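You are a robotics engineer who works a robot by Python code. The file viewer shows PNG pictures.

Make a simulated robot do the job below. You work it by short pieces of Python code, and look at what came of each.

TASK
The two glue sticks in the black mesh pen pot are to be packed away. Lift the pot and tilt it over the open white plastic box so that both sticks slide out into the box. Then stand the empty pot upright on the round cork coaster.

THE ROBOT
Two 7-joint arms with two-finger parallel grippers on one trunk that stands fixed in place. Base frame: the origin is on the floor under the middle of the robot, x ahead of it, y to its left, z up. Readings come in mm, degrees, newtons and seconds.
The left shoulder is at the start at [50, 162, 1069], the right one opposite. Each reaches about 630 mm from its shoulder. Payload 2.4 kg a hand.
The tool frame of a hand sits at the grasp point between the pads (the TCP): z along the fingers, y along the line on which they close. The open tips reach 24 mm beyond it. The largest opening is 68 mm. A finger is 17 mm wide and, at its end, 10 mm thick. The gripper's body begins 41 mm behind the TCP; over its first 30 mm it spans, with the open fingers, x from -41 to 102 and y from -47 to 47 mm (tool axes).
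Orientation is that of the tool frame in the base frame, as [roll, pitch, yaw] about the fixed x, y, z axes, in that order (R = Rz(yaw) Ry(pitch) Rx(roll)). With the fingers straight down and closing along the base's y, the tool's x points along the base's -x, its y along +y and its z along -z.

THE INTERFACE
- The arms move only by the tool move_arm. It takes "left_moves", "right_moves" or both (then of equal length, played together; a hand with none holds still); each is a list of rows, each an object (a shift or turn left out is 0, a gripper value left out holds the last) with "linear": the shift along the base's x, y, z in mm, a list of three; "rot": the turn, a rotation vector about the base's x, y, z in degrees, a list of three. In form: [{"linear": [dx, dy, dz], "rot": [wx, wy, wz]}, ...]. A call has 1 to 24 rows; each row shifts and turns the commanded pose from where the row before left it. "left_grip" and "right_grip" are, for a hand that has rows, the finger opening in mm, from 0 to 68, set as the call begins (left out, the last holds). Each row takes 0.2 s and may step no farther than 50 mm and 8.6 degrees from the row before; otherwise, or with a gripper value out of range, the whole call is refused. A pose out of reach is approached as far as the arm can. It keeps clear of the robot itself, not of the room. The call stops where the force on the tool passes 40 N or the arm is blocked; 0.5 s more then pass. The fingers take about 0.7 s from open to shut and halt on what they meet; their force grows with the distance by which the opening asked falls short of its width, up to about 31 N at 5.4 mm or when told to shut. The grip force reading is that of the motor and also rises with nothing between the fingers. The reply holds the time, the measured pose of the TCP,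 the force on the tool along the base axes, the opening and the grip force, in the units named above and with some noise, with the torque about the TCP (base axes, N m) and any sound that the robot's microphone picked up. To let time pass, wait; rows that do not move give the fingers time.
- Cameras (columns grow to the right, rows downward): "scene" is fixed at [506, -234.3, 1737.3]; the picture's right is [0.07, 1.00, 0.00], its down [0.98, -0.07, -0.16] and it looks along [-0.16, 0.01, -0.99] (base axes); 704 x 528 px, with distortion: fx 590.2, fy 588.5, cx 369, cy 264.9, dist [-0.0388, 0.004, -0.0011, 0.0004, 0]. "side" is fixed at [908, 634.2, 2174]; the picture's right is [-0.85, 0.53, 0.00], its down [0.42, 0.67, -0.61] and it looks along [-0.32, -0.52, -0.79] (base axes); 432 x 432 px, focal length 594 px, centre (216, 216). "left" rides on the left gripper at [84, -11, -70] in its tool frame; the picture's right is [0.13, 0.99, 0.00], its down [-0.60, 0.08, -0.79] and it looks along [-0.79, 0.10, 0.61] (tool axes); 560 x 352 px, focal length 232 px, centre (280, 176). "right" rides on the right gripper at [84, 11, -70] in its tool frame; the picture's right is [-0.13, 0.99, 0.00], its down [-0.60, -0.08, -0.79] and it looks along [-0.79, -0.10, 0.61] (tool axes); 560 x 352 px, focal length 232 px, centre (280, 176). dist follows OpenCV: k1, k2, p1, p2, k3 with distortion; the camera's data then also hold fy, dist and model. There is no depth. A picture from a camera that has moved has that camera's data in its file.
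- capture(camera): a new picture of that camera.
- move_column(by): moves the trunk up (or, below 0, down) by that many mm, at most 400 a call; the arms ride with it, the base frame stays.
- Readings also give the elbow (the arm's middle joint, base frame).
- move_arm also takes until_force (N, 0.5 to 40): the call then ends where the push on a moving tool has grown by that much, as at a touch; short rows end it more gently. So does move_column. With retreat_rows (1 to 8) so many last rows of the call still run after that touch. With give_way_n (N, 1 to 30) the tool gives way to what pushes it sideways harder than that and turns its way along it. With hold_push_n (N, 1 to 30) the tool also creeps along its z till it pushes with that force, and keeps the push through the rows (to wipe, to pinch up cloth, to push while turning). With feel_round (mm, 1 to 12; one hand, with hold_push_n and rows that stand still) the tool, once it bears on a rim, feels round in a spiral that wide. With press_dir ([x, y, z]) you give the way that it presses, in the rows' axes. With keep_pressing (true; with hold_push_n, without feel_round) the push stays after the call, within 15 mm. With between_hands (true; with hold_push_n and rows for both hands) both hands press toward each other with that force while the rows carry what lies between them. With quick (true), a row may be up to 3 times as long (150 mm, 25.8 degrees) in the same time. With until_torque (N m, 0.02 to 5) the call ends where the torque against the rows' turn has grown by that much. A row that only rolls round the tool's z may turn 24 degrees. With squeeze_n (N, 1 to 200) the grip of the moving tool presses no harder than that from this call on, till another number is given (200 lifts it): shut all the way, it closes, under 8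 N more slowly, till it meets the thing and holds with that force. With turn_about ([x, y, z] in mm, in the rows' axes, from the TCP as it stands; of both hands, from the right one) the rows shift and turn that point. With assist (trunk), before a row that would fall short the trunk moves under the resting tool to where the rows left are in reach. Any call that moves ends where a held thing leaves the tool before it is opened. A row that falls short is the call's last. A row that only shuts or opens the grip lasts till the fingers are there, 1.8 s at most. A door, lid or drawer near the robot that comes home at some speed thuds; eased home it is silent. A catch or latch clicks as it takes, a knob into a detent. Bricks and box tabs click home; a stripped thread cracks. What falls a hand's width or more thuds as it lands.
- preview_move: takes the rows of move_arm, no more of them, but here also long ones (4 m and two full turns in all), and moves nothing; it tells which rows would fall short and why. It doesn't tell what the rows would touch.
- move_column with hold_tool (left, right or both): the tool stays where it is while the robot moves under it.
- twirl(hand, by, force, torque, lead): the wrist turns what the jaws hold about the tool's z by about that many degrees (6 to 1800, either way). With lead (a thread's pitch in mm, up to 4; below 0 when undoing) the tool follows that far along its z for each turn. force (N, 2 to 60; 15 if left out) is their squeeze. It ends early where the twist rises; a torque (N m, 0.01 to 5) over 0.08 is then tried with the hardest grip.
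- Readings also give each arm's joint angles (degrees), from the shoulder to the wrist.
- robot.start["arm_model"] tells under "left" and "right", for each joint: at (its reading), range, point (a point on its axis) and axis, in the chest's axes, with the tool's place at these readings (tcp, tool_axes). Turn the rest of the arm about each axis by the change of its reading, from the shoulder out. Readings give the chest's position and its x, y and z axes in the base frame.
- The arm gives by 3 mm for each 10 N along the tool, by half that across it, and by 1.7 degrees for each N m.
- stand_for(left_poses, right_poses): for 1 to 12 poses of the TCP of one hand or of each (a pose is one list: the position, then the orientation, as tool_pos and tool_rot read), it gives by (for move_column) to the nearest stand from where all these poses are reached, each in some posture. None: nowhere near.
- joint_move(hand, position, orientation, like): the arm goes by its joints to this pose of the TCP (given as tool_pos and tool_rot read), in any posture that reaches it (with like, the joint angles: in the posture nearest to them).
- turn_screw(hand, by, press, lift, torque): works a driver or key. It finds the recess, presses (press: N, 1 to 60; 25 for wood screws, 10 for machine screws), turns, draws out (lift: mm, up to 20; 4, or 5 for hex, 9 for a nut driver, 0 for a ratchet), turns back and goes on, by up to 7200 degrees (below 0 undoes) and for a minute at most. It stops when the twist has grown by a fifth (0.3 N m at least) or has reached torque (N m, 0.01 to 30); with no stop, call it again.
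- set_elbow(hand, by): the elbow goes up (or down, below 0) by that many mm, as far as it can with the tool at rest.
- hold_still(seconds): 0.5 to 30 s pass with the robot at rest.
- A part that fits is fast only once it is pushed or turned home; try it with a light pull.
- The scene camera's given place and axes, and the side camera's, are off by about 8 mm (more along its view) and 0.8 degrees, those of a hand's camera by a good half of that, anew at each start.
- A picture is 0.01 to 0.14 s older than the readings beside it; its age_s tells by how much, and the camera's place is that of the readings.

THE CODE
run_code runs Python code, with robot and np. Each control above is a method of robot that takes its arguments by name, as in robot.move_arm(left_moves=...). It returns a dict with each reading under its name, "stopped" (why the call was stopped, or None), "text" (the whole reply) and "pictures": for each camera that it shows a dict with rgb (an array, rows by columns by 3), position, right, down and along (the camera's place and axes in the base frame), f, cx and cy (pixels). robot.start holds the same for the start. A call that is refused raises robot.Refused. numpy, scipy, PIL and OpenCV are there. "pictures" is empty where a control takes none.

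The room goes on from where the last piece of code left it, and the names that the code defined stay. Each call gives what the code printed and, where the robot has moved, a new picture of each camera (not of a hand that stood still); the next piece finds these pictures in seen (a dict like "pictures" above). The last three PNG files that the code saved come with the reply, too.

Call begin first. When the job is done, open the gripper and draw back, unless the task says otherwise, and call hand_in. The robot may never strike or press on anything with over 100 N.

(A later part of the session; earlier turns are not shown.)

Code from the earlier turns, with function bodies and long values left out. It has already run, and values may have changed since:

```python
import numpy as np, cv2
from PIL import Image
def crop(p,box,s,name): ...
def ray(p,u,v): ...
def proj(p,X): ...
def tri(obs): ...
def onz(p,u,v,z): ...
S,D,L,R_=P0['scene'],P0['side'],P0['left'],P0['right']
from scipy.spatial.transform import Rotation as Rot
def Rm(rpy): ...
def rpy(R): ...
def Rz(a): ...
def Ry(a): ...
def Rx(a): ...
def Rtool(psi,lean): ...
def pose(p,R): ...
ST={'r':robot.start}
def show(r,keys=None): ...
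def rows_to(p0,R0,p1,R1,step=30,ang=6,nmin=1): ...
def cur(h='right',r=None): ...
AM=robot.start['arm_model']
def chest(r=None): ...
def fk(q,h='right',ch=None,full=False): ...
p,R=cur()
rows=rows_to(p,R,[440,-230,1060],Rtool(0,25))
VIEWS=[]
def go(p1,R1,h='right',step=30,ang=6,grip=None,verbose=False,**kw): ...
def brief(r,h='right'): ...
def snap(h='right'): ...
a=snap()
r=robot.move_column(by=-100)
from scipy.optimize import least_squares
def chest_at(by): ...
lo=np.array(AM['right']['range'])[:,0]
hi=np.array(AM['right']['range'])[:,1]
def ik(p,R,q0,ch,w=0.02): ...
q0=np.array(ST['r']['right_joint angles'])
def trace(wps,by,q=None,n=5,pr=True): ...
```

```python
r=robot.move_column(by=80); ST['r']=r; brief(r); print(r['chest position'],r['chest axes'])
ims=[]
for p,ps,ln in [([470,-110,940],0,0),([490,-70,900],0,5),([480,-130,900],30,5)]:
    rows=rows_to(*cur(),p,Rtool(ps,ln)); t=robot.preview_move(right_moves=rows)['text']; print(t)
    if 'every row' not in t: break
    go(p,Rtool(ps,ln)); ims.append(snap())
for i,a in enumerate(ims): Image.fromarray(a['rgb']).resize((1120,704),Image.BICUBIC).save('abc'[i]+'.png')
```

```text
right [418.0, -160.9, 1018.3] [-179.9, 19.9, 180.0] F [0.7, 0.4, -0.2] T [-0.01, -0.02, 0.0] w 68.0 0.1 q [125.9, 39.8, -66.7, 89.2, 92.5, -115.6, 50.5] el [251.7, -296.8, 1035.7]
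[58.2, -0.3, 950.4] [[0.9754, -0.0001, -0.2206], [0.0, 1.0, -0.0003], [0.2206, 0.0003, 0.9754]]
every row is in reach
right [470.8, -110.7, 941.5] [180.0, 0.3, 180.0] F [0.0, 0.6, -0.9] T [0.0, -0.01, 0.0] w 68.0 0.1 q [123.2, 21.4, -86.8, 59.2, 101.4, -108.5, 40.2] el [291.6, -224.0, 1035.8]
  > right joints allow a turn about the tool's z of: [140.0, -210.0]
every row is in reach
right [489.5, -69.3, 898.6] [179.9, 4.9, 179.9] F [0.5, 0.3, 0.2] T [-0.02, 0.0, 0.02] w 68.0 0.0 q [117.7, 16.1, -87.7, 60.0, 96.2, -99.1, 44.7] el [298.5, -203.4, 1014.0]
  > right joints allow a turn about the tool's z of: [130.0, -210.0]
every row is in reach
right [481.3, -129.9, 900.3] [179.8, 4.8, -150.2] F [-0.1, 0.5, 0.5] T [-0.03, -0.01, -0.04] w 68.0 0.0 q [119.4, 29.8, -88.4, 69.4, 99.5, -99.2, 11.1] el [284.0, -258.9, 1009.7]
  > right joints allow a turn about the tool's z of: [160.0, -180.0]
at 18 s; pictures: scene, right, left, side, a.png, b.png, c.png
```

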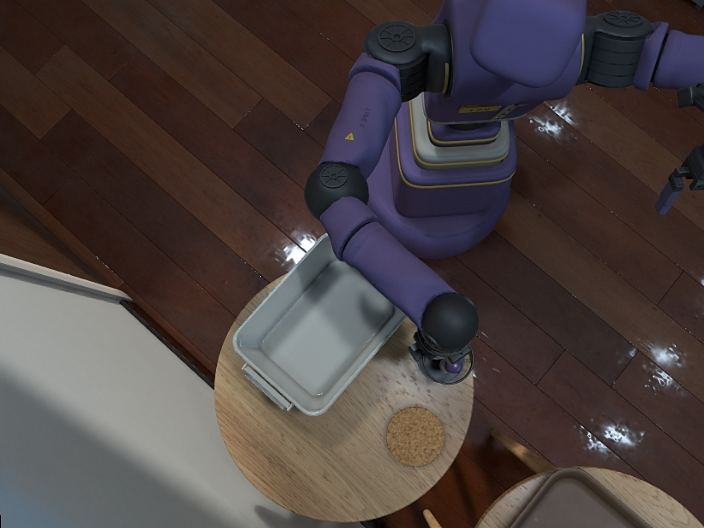

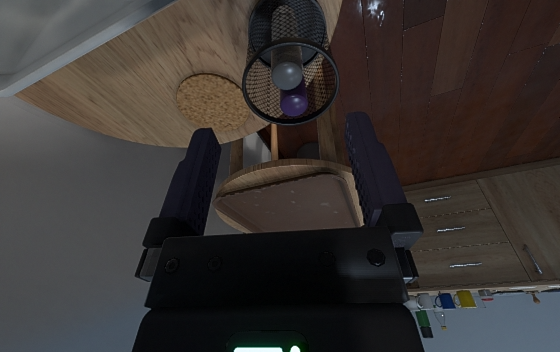

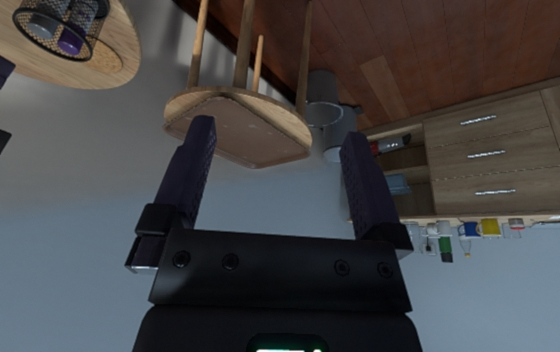

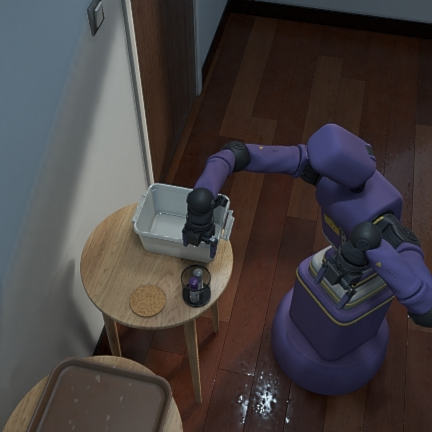

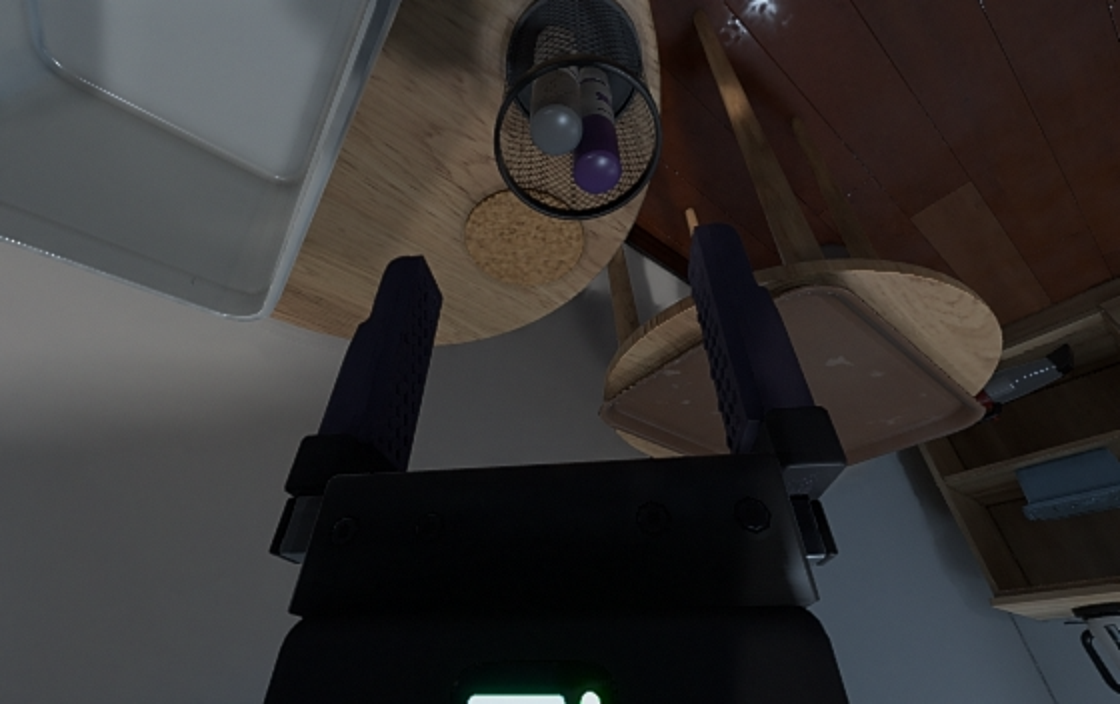

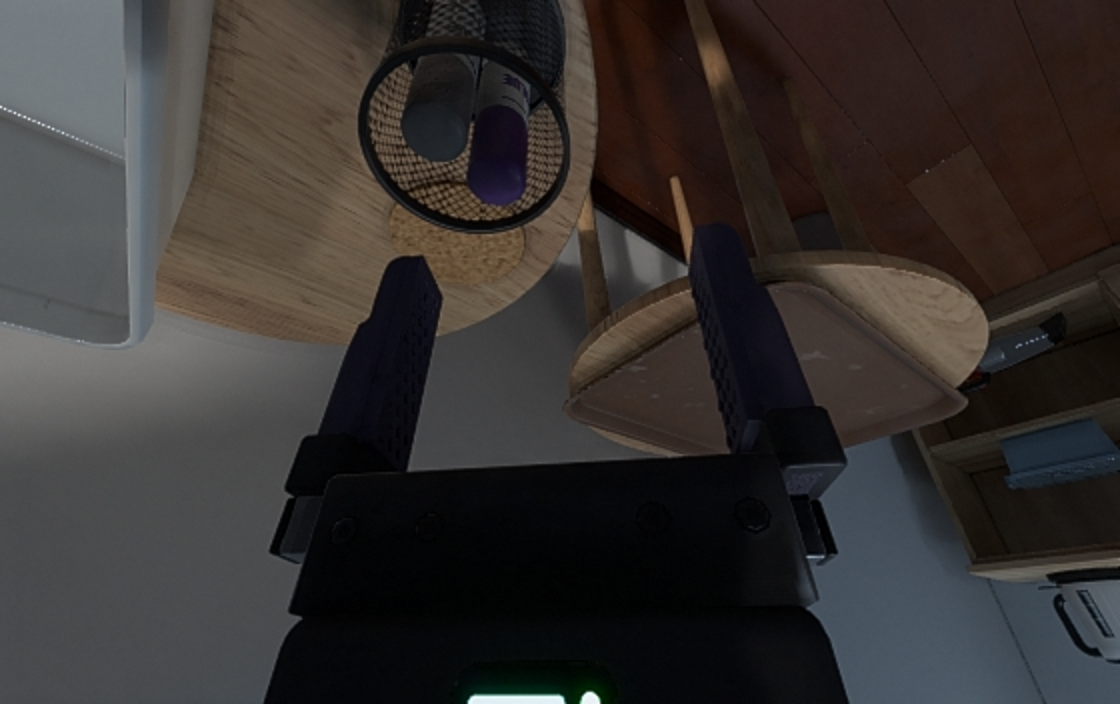

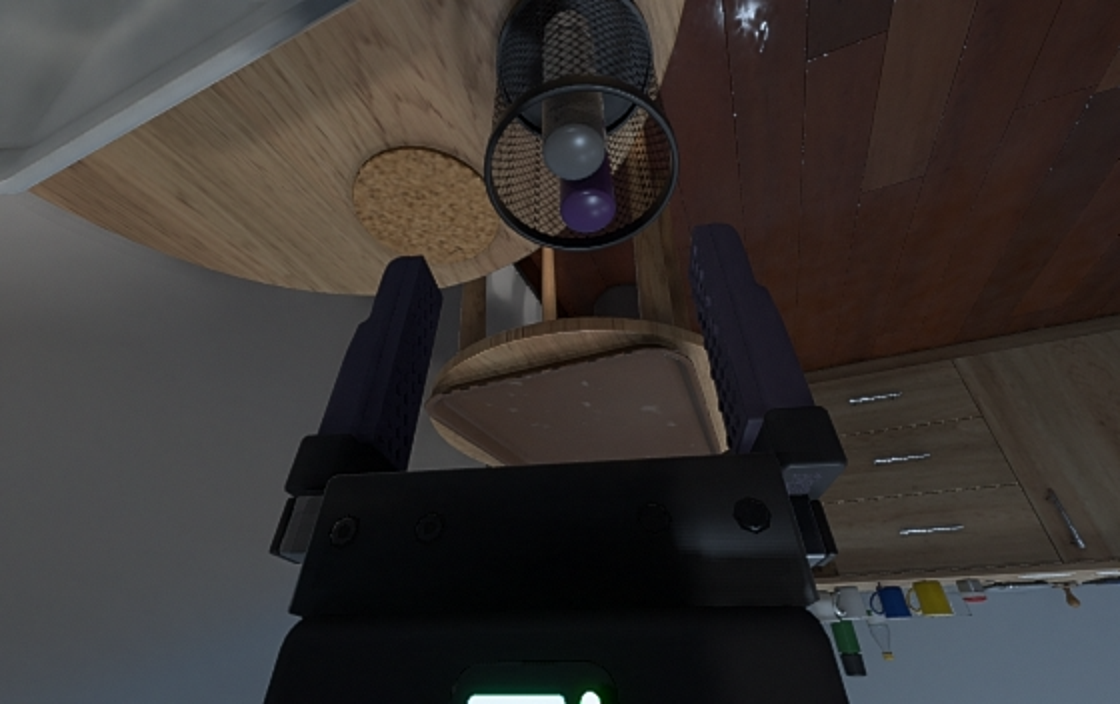

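```python
RV=[v for v in VIEWS if v[0]=='right']
print(len(RV))
def camtool(v):
    h,pic,(p,R)=v
    return R.T@(pic['position']-p), R.T@np.array([pic['right'],pic['down'],pic['along']]).T
for v in RV: print(camtool(v)[0].round(1))
c0=np.mean([camtool(v)[0] for v in RV],0); C0=np.mean([camtool(v)[1] for v in RV],0); print(C0.round(4))
def corr(pic,x):
    C=np.array([pic['right'],pic['down'],pic['along']]).T
    o=dict(pic); o['position']=pic['position']+C@x[:3]; C2=C@Rot.from_rotvec(np.radians(x[3:6])).as_matrix()
    o['right'],o['down'],o['along']=C2.T; return o
toolpic={'position':c0,'right':C0[:,0],'down':C0[:,1],'along':C0[:,2],'f':232.2,'cx':280,'cy':176}
print((proj(toolpic,[[8.5,-34,24],[-8.5,-34,24],[8.5,34,24],[-8.5,34,24],[8.5,-44,24],[8.5,44,24]])*2).round())
th=np.linspace(0,2*np.pi,180,endpoint=False)
def circ(c,r): return np.array(c)+np.stack([r*np.cos(th),r*np.sin(th),0*th],1)
bb={0:(623,742,107,215),2:(494,662,55,220),3:(358,571,38,233),4:(484,679,76,251)}
cb={0:(559,653,192,271),2:(465,584,None,286),3:(389,526,None,283),4:(353,None,146,261)}
def res(x,wp=1):
    o=[]
    for k,b in bb.items():
        uv=proj(corr(RV[k][1],x[8:]),circ(x[:3],x[3]))*2
        o+=list(np.array([uv[:,0].min(),uv[:,0].max(),uv[:,1].min(),uv[:,1].max()])-b)
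    for k,b in cb.items():
        uv=proj(corr(RV[k][1],x[8:]),circ(x[4:7],x[7]))*2
        o+=[m-bb_ for m,bb_ in zip([uv[:,0].min(),uv[:,0].max(),uv[:,1].min(),uv[:,1].max()],b) if bb_ is not None]
    return np.r_[o,wp*x[8:11]/3,wp*x[11:]/0.35]
for wp in (100,1):
    s=least_squares(res,[507,-106,800,40,635,-162,708,50,0,0,0,0,0,0],args=(wp,)); print(s.x.round(1),s.fun.round(1))
XC=s.x[8:]
print((proj(corr(toolpic,XC),[[8.5,-34,24],[-8.5,-34,24],[8.5,34,24],[-8.5,34,24],[8.5,-44,24],[8.5,44,24]])*2).round())
im=RV[4][1]['rgb']; g=(255*(im/255.)**0.5).astype(np.uint8)
Image.fromarray(g).crop((120,90,440,290)).resize((1280,800),Image.BICUBIC).save('a.png')
```

```text
5
[ 84.4  10.9 -71. ]
[ 84.1  10.8 -69.9]
[ 83.6  12.6 -69.8]
[ 82.9  12.4 -70.1]
[ 86.2  10.3 -70.4]
[[-0.1282 -0.604  -0.7865]
 [ 0.9917 -0.079  -0.101 ]
 [-0.0011 -0.793   0.6092]]
[[425. 255.]
 [446. 300.]
 [690. 228.]
 [684. 278.]
 [388. 259.]
 [731. 223.]]
[ 510.  -105.9  791.7   41.9  640.5 -161.7  695.9   51.    -0.     0.
    0.     0.    -0.    -0. ] [-0.1  0.4 -1.9 -0.8 -2.7 -0.2  1.9  0.6 -0.   1.2  0.5 -1.2 -0.4  1.6
  1.6 -2.3 -1.   0.2  0.3 -1.5 -1.   0.1 -0.6  0.2  0.5 -0.   0.1  0.8
  0.4 -0.   0.   0.   0.  -0.  -0. ]
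[ 5.110e+02 -1.058e+02  7.946e+02  4.140e+01  6.404e+02 -1.611e+02
  6.975e+02  5.060e+01 -4.000e-01  3.600e+00  1.900e+00  4.000e-01
  1.000e-01  1.000e-01] [ 1.   0.5 -0.5  0.1 -2.  -0.   1.8  0.6 -0.3  0.8 -0.3 -1.2 -0.6  1.
  1.1 -2.1 -0.5  0.3  0.7 -1.  -0.7  0.1 -0.6  0.2  0.3 -0.1  0.   0.2
  0.4 -0.1  1.2  0.6  1.2  0.2  0.3]
[[424. 243.]
 [445. 290.]
 [692. 214.]
 [687. 266.]
 [387. 247.]
 [735. 209.]]
at 18 s; pictures: a.png
```

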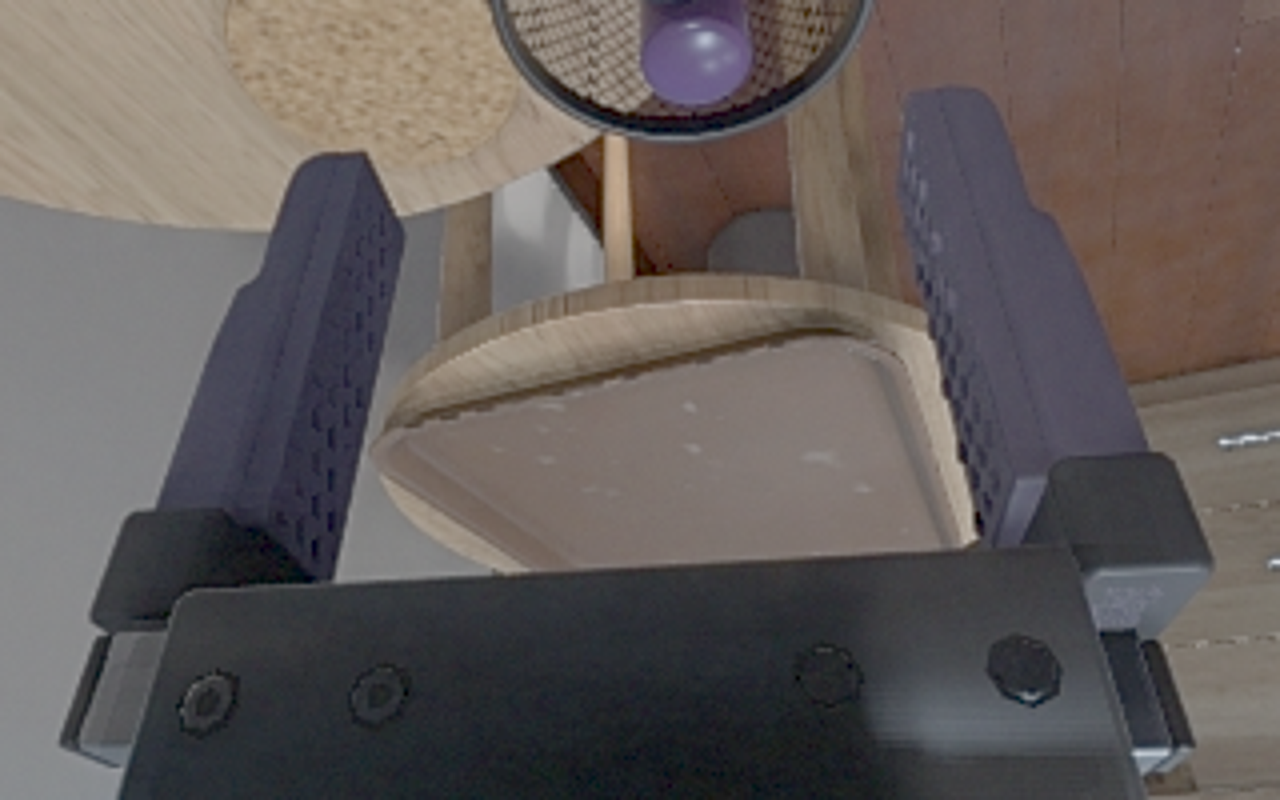

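```python
np.set_printoptions(suppress=True)
for nm,o in [('purple',{0:(692,179),2:(598,170),3:(497,178),4:(588,208)}),('grey',{0:(671,152),2:(556,129),3:(436,131),4:(574,150)})]:
    print(nm,tri([(RV[k][1],u/2,v/2) for k,(u,v) in o.items()]))
# scene camera shifted to agree with the hand camera
S2=dict(S); S2['position']=S['position']+np.array([3,2,-6])
D2=dict(D); D2['position']=D['position']+np.array([3,3,-9])
sc=lambda u,v:(S2,200+u/3,220+v/3)
hv=lambda k,u,v:(RV[k][1],u/2,v/2)
edges={0:[sc(600,322),sc(500,440),sc(400,553),hv(0,590,98),hv(0,520,180),hv(0,450,268)],
1:[sc(300,573),sc(120,408),hv(0,220,203),hv(0,300,240),hv(0,370,272),hv(2,20,245),hv(2,120,278),hv(2,220,313)],
2:[sc(130,305),sc(200,227),sc(300,118),hv(0,192,30),hv(0,182,130),(D2,70+500/5,170+72/5),(D2,70+740/5,170+115/5)],
3:[sc(440,55),sc(620,212)]}
def rb(x):
    cx,cy,an,Lh,Wh,z=x; u=np.array([np.cos(np.radians(an)),np.sin(np.radians(an))]); w=np.array([-u[1],u[0]]); o=[]
    for k,ps in edges.items():
        n,h=[(w,Wh),(u,Lh),(-w,Wh),(-u,Lh)][k]
        for p in ps: o.append((onz(*p,z)[:2]-[cx,cy])@n-h)
    return np.array(o)
s=least_squares(rb,[438,-297,-45,125,90,815]); print(s.x.round(1),s.fun.round(1)); BOX=s.x
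for p in [sc(420,120),sc(583,265),sc(355,528),sc(183,375)]: print(onz(*p,696).round())
```

```text
purple (array([522. , -96.8, 792.7]), [0.7, 1.1, 0.4, 0.6])
grey (array([ 497.6, -114.6,  793.6]), [0.4, 0.7, 0.3, 0.5])
[ 441.2 -299.3  -45.1  123.6   94.6  815.4] [ 1.4  1.8  0.6  0.9 -1.9 -2.7  0.1 -1.1  2.3  2.4  2.1 -0.1 -2.5 -3.1
 -1.1 -1.1 -2.   0.2 -1.   2.5  2.5  0.9 -0.9]
[ 324. -270.  696.]
[ 418. -181.  696.]
[ 559. -323.  696.]
[ 464. -418.  696.]
at 18 s; pictures: none, as the robot has not moved
```

```python
POT=np.array([510.3,-106,794.]); PSI=20; LAM=50
er=np.array([np.cos(np.radians(PSI+90)),np.sin(np.radians(PSI+90)),0]); et=np.array([np.cos(np.radians(PSI)),np.sin(np.radians(PSI)),0])
G=POT+37.6*er-4.6*et+[0,0,-1.3]; RG=Rtool(PSI,LAM); print(G)
go(G+[0,0,125],RG,step=20,ang=5)
go(G+[0,0,60],RG,step=15,grip=17)
a=snap(); brief(ST['r'])
def overlay(pic,curves,name,box=None,s=2,gamma=0.6):
    g=(255*(pic['rgb']/255.)**gamma).astype(np.uint8)
    if box is None: box=(0,0,g.shape[1],g.shape[0])
    g=cv2.resize(g[box[1]:box[3],box[0]:box[2]],None,fx=s,fy=s,interpolation=cv2.INTER_CUBIC)
    for c in curves:
        for u,v in (proj(pic,c)-box[:2])*s:
            if abs(u)<1e4 and abs(v)<1e4: cv2.circle(g,(int(round(u)),int(round(v))),1,(255,40,40),-1)
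    Image.fromarray(g).save(name)
overlay(a,[circ(POT-[0,0,2],41.6)[::3]],'a.png')
```

```text
[493.11745656 -72.24085012 792.7       ]
right [490.9, -70.1, 916.1] [-179.7, 50.0, -159.8] F [-0.2, -0.5, 0.5] T [-0.02, -0.01, 0.01] w 68.0 0.1 q [114.4, 43.2, -86.2, 110.0, 63.3, -65.4, 54.0] el [259.4, -307.6, 989.7]
  > right joints allow a turn about the tool's z of: [190.0, -240.0]
right [492.6, -73.5, 852.2] [-179.2, 50.4, -159.4] F [0.2, 0.6, 0.8] T [-0.01, -0.03, 0.0] w 17.5 0.0 q [104.7, 44.6, -89.5, 112.8, 50.4, -60.2, 59.1] el [261.7, -310.7, 956.2]
  > right joints allow a turn about the tool's z of: [190.0, -270.0]
right [492.6, -73.5, 852.2] [-179.2, 50.4, -159.4] F [0.2, 0.6, 0.8] T [-0.01, -0.03, 0.0] w 17.5 0.0 q [104.7, 44.6, -89.5, 112.8, 50.4, -60.2, 59.1] el [261.7, -310.7, 956.2]
  > right joints allow a turn about the tool's z of: [190.0, -270.0]
at 23 s; pictures: scene, right, side, a.png
```

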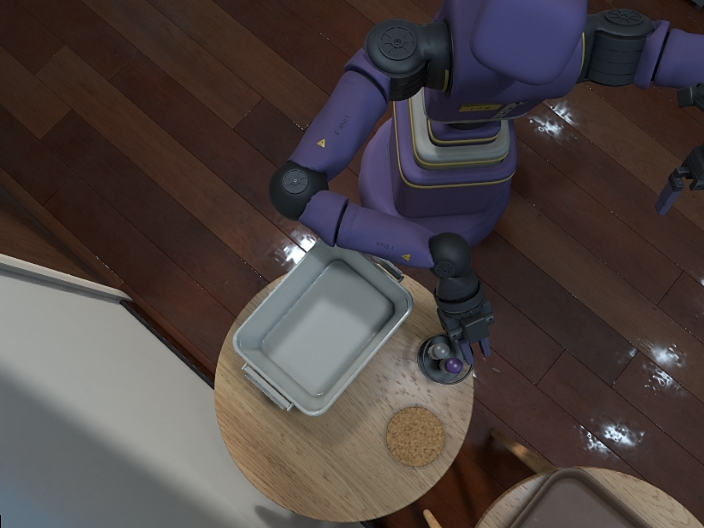

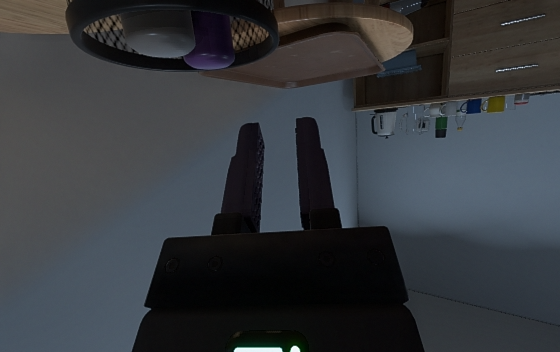

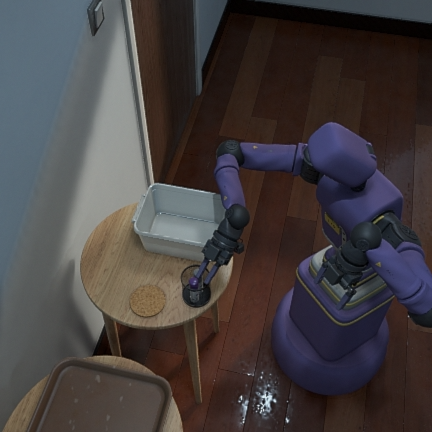

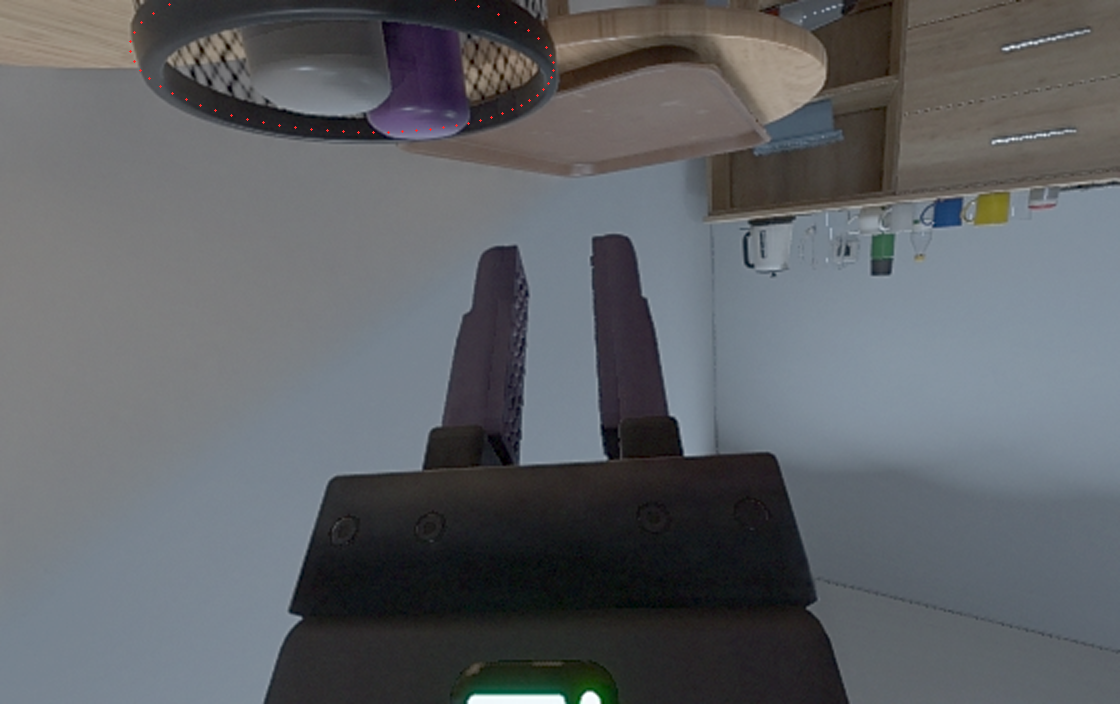

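```python
def avgpose(h='right',n=4):
    ps=[];Rs=[]
    for i in range(n):
        r=robot.capture(camera=h); ST['r']=r; p,R=cur(h); ps.append(p);Rs.append(R)
    return np.mean(ps,0),Rot.from_matrix(Rs).mean().as_matrix()
p,R=avgpose(); print(p,rpy(R))
r=robot.move_arm(right_moves=rows_to(p,R,G+[0,0,31],RG,step=6),until_force=4); ST['r']=r; brief(r); print(r['stopped'])
a=snap(); p,R=avgpose(); print(p-G,rpy(R))
overlay(a,[circ(POT-[0,0,1],41.6)[::3]],'a.png',box=(40,0,400,220),s=3)
```

```text
Traceback (most recent call last):
  File "code12", line 7, in <module>
    p,R=avgpose(); print(p,rpy(R))
        ~~~~~~~^^
  File "code12", line 5, in avgpose
    r=robot.capture(camera=h); ST['r']=r; p,R=cur(h); ps.append(p);Rs.append(R)
                                              ~~~^^^
  File "code5", line 4, in cur
    r=r or ST['r']; return np.array(r[h+'_tool_pos'],float),Rm(r[h+'_tool_rot'])
                                    ~^^^^^^^^^^^^^^^
KeyError: 'right_tool_pos'
at 23 s; pictures: none, as the robot has not moved
```

```python
def avgpose(h='right',n=4):
    ps=[];Rs=[]
    for i in range(n):
        r=robot.hold_still(seconds=0.5); ST['r']=r; p,R=cur(h); ps.append(p);Rs.append(R)
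    return np.mean(ps,0),Rot.from_matrix(Rs).mean().as_matrix()
p,R=avgpose(); print(p,rpy(R))
r=robot.move_arm(right_moves=rows_to(p,R,G+[0,0,31],RG,step=6),until_force=4); ST['r']=r; brief(r); print(r['stopped'])
a=snap(); p,R=avgpose(); print(p-G,rpy(R))
overlay(a,[circ(POT-[0,0,1],41.6)[::3]],'a.png',box=(40,0,400,220),s=3)
```

```text
[492.5   -73.625 852.2  ] [-179.3   50.4 -159.4]
right [495.1, -72.4, 823.9] [179.6, 50.1, -160.2] F [0.7, 0.1, -0.5] T [-0.03, -0.04, -0.02] w 17.5 0.0 q [101.4, 44.5, -92.4, 112.2, 45.5, -56.7, 62.0] el [262.1, -307.5, 944.8]
  > right joints allow a turn about the tool's z of: [190.0, -280.0]
None
[ 1.98254344 -0.15914988 31.4       ] [ 179.6   50.1 -160.2]
at 29 s; pictures: scene, right, side, a.png
```

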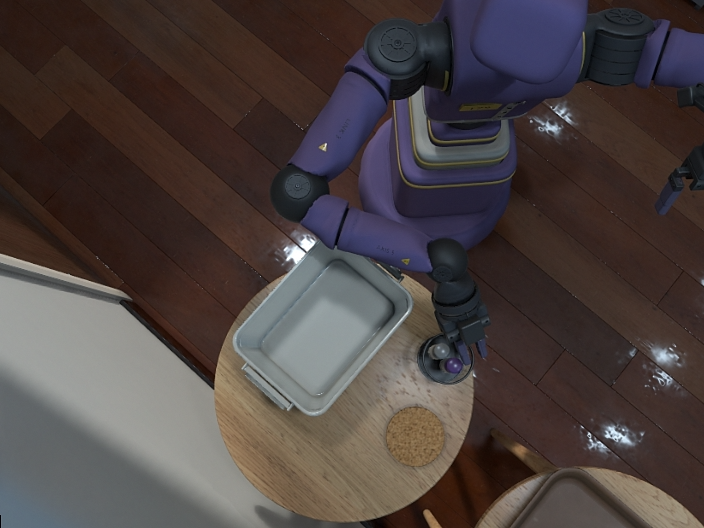

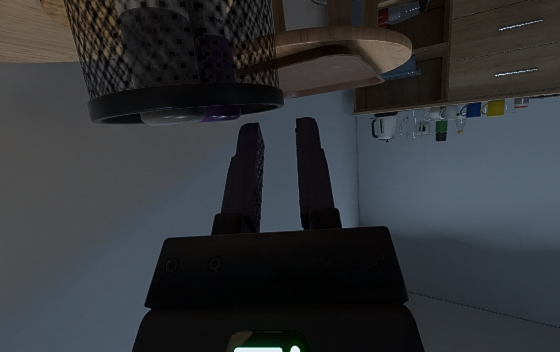

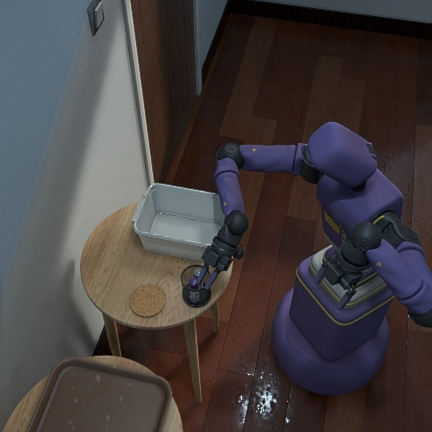

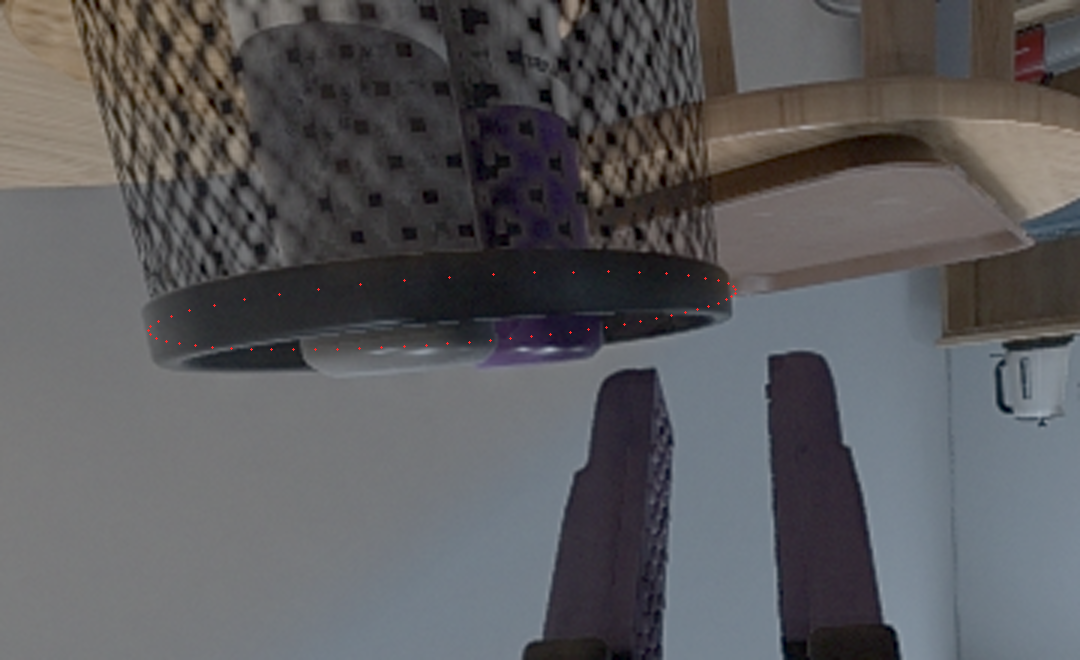

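```python
POT[2]=797; G=POT+38.4*er-4.6*et+[0,0,-1.8]
p,R=cur(); d=G-p; print(d)
r=robot.move_arm(right_moves=[{'linear':[d[0]/2,d[1]/2,-1]}]*2+[{'linear':[0,0,-3]}]*4,until_force=3); ST['r']=r; brief(r); print(r['stopped'])
a=snap(); p,R=cur(); print(p-G)
overlay(a,[circ(POT,41.6)[::3]],'a.png',box=(40,40,400,260),s=3)
```

```text
[ -2.25615956   0.91090398 -28.9       ]
right [491.0, -71.6, 810.6] [179.7, 49.9, -160.2] F [0.0, -0.1, 0.1] T [0.01, -0.01, 0.03] w 17.5 0.1 q [99.0, 44.3, -92.9, 112.5, 42.1, -56.3, 63.6] el [259.6, -310.1, 936.4]
  > right joints allow a turn about the tool's z of: [190.0, -280.0]
None
[-1.84384044 -0.11090398 15.4       ]
at 31 s; pictures: scene, right, side, a.png
```

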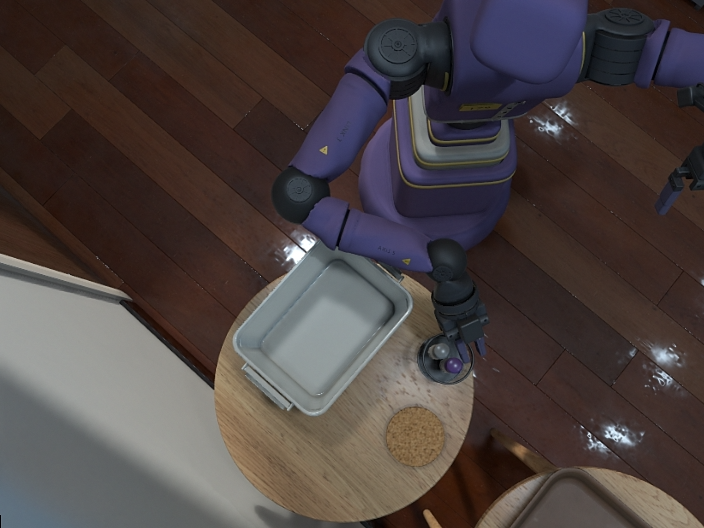

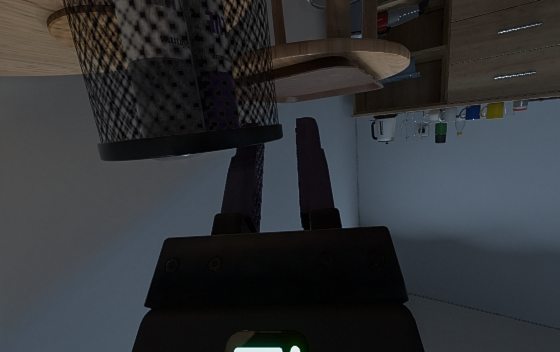

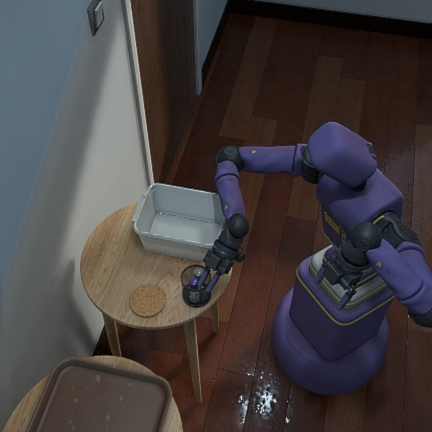

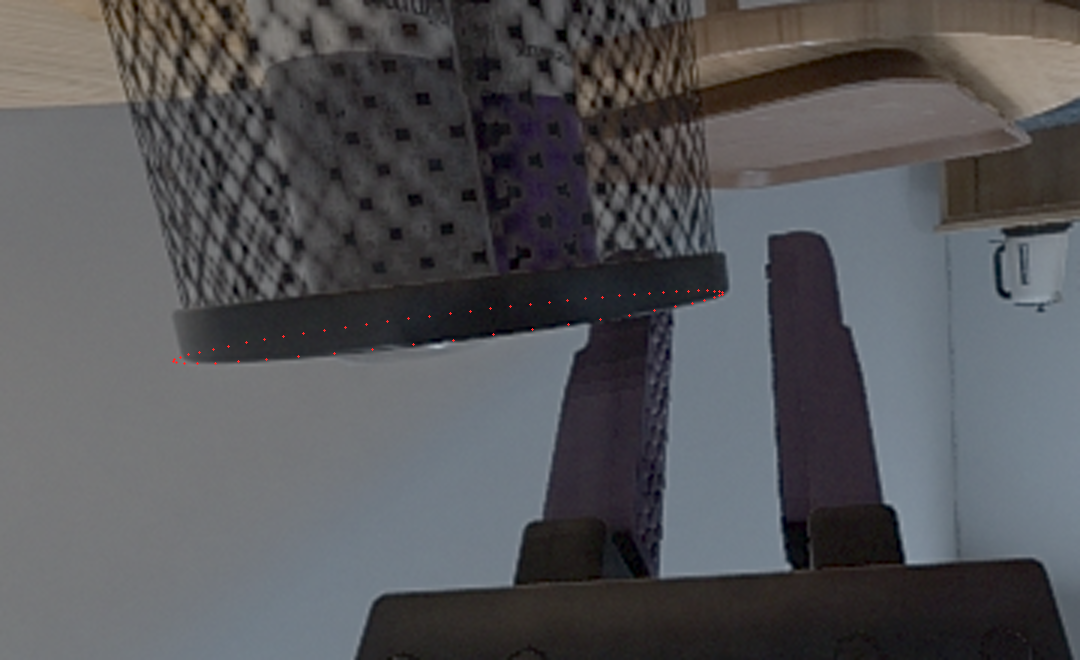

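```python
r=robot.move_arm(right_moves=[{'linear':[0.2,0.05,-2.7]}]*6,until_force=3); ST['r']=r; brief(r); print(r['stopped'])
r=robot.hold_still(seconds=1); ST['r']=r; brief(r); F0=np.array(r['right_contact_force']); T0=np.array(r['right_wrist_torque'])
a=snap(); p,R=cur(); print(p-G)
overlay(a,[circ(POT,41.6)[::3]],'a.png',box=(40,40,400,260),s=3)
```

```text
right [492.9, -70.1, 795.0] [179.5, 50.0, -160.2] F [-0.3, -0.4, 0.8] T [-0.01, -0.02, 0.01] w 17.5 0.2 q [96.5, 43.8, -93.3, 111.4, 39.2, -55.0, 64.5] el [261.1, -308.6, 927.6]
  > right joints allow a turn about the tool's z of: [190.0, -280.0]
None
right [493.1, -69.7, 795.3] [179.6, 50.0, -160.2] F [-0.8, -0.1, 0.0] T [-0.03, 0.03, -0.02] w 17.5 0.4 q [96.5, 43.7, -93.3, 111.4, 39.3, -55.1, 64.5] el [261.1, -308.6, 927.6]
[0.25615956 1.78909602 0.1       ]
at 35 s; pictures: scene, right, side, a.png
```

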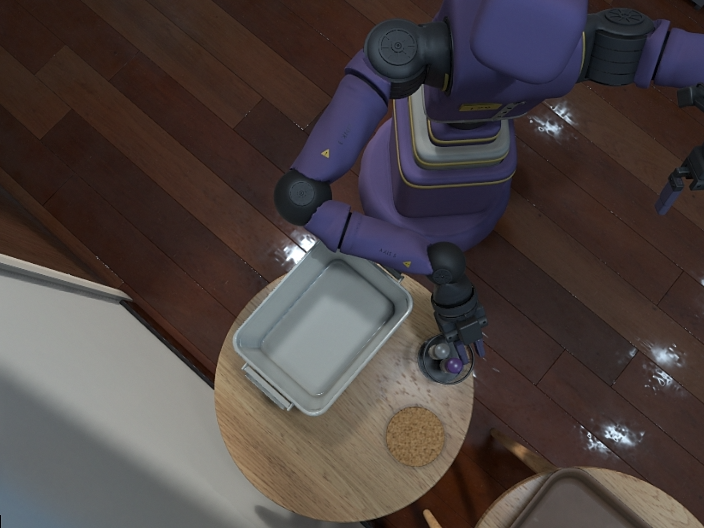

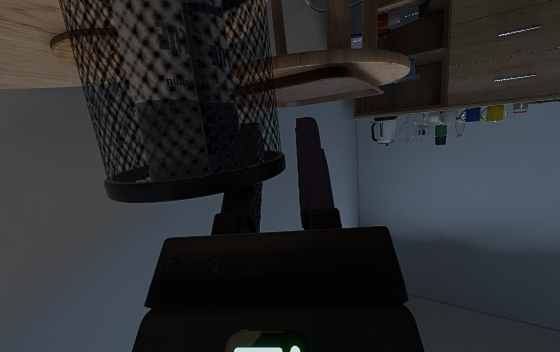

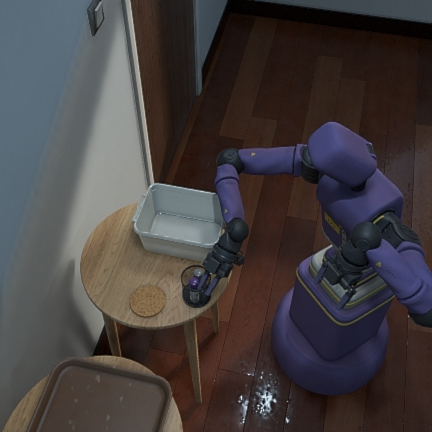

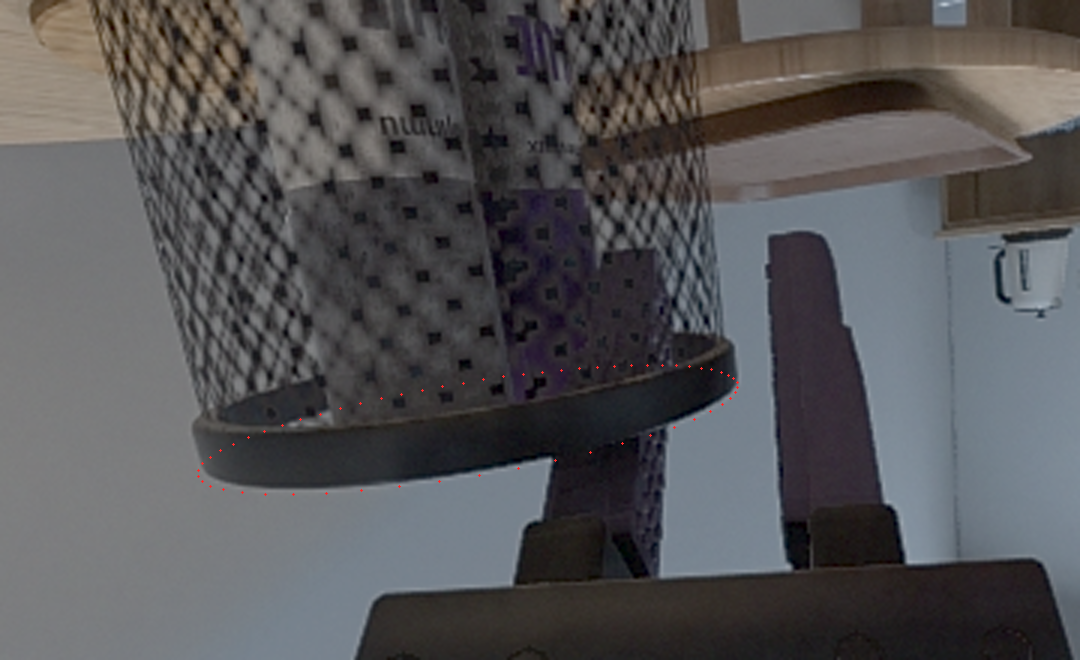

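```python
r=robot.move_arm(right_moves=[{'linear':(-0.75*er).tolist()}]*2); ST['r']=r
r=robot.move_arm(right_moves=[{'linear':[0,0,0]}]*5,right_grip=11); ST['r']=r; brief(r)
r=robot.move_arm(right_moves=[{'linear':[0,0,0]}]*6,right_grip=0); ST['r']=r; brief(r); print(r['stopped'])
a=snap(); p,R=cur(); print(p-G); PG,RGm=p,R
overlay(a,[circ(POT,41.6)[::3]],'a.png',box=(40,0,400,260),s=3)
```

```text
right [494.0, -71.7, 795.0] [179.6, 50.0, -160.2] F [0.4, 0.1, -1.1] T [-0.02, -0.04, -0.01] w 11.6 0.2 q [96.5, 43.9, -93.2, 111.0, 39.5, -54.7, 64.0] el [261.2, -311.4, 929.4]
  > right joints allow a turn about the tool's z of: [190.0, -280.0]
right [493.5, -71.7, 795.2] [179.6, 49.9, -160.2] F [0.0, 0.7, -0.2] T [0.04, 0.0, -0.01] w 8.3 30.6 q [96.6, 43.9, -93.2, 111.2, 39.7, -54.9, 64.0] el [261.2, -311.4, 929.4]
  > right joints allow a turn about the tool's z of: [190.0, -280.0]
None
[ 0.65615956 -0.21090398  0.        ]
at 39 s; pictures: scene, right, side, a.png
```

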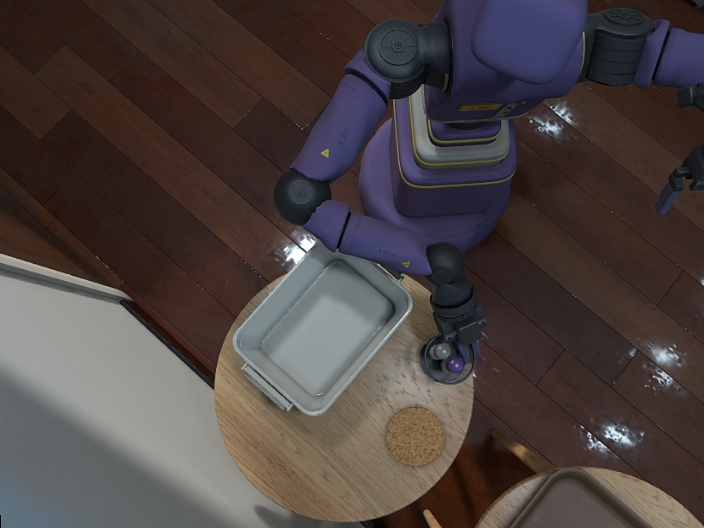

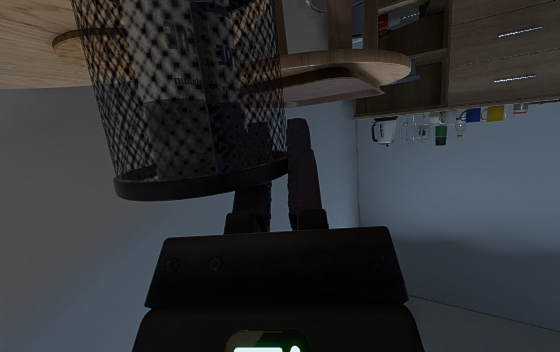

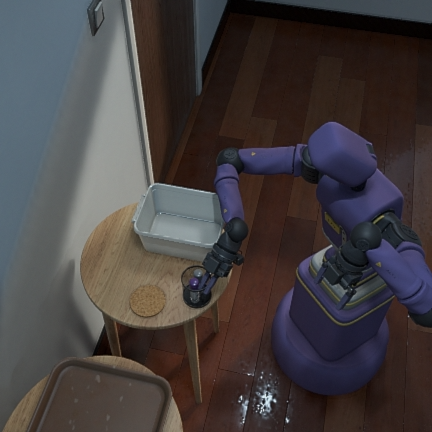

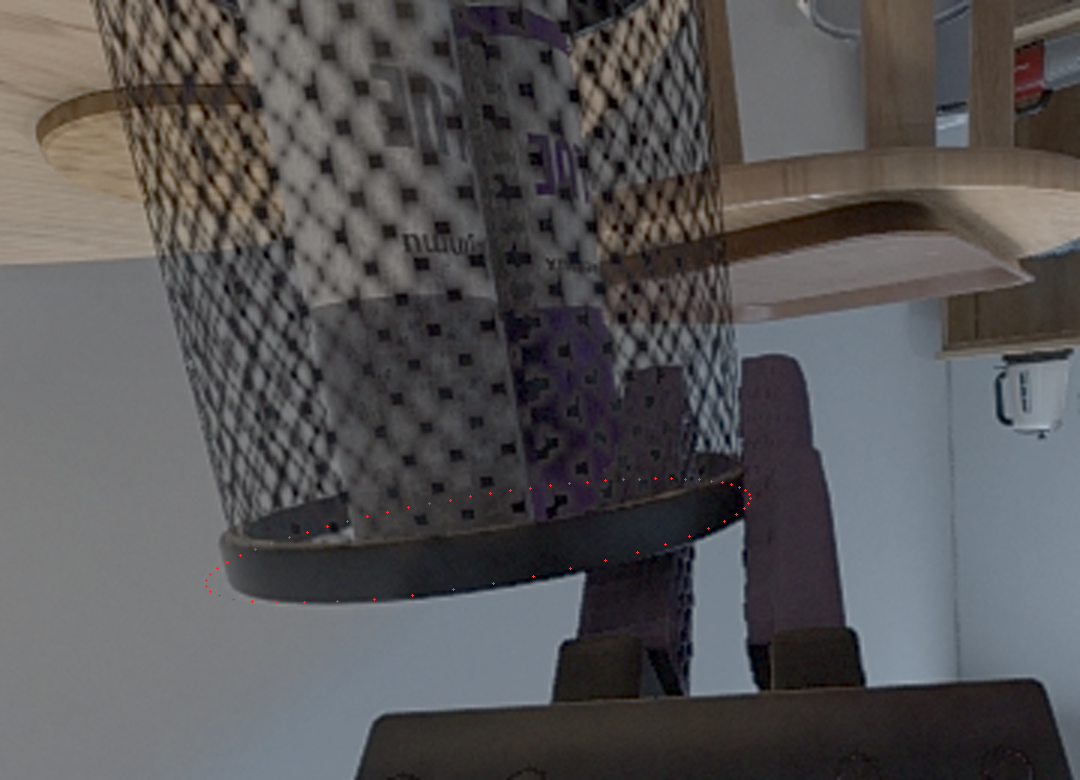

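```python
REF=a
r=robot.move_arm(right_moves=[{'linear':[0,0,2.5]}]*8); ST['r']=r; brief(r); print(r['stopped'])
r=robot.hold_still(seconds=2); ST['r']=r; brief(r)
a=snap()
def cmp(a,b,name):
    f=lambda p:(255*(cv2.cvtColor(p['rgb'],cv2.COLOR_RGB2GRAY)/255.)**0.6).astype(np.uint8)
    im=np.dstack([f(a),f(b),f(b)])[0:260,40:400]; Image.fromarray(cv2.resize(im,None,fx=3,fy=3,interpolation=cv2.INTER_CUBIC)).save(name)
cmp(REF,a,'a.png')
```

```text
right [494.3, -71.9, 817.3] [179.4, 50.0, -160.4] F [0.5, -0.2, -2.3] T [0.1, 0.02, 0.0] w 8.2 31.0 q [99.3, 44.5, -91.7, 112.2, 43.8, -56.7, 62.2] el [261.5, -310.5, 936.2]
  > right joints allow a turn about the tool's z of: [190.0, -280.0]
None
right [494.2, -72.0, 817.3] [179.4, 50.0, -160.4] F [0.0, 1.6, -1.0] T [0.07, 0.03, -0.01] w 8.2 30.9 q [99.3, 44.5, -91.7, 112.2, 43.8, -56.7, 62.2] el [261.5, -310.5, 936.2]
at 43 s; pictures: scene, right, side, a.png
```

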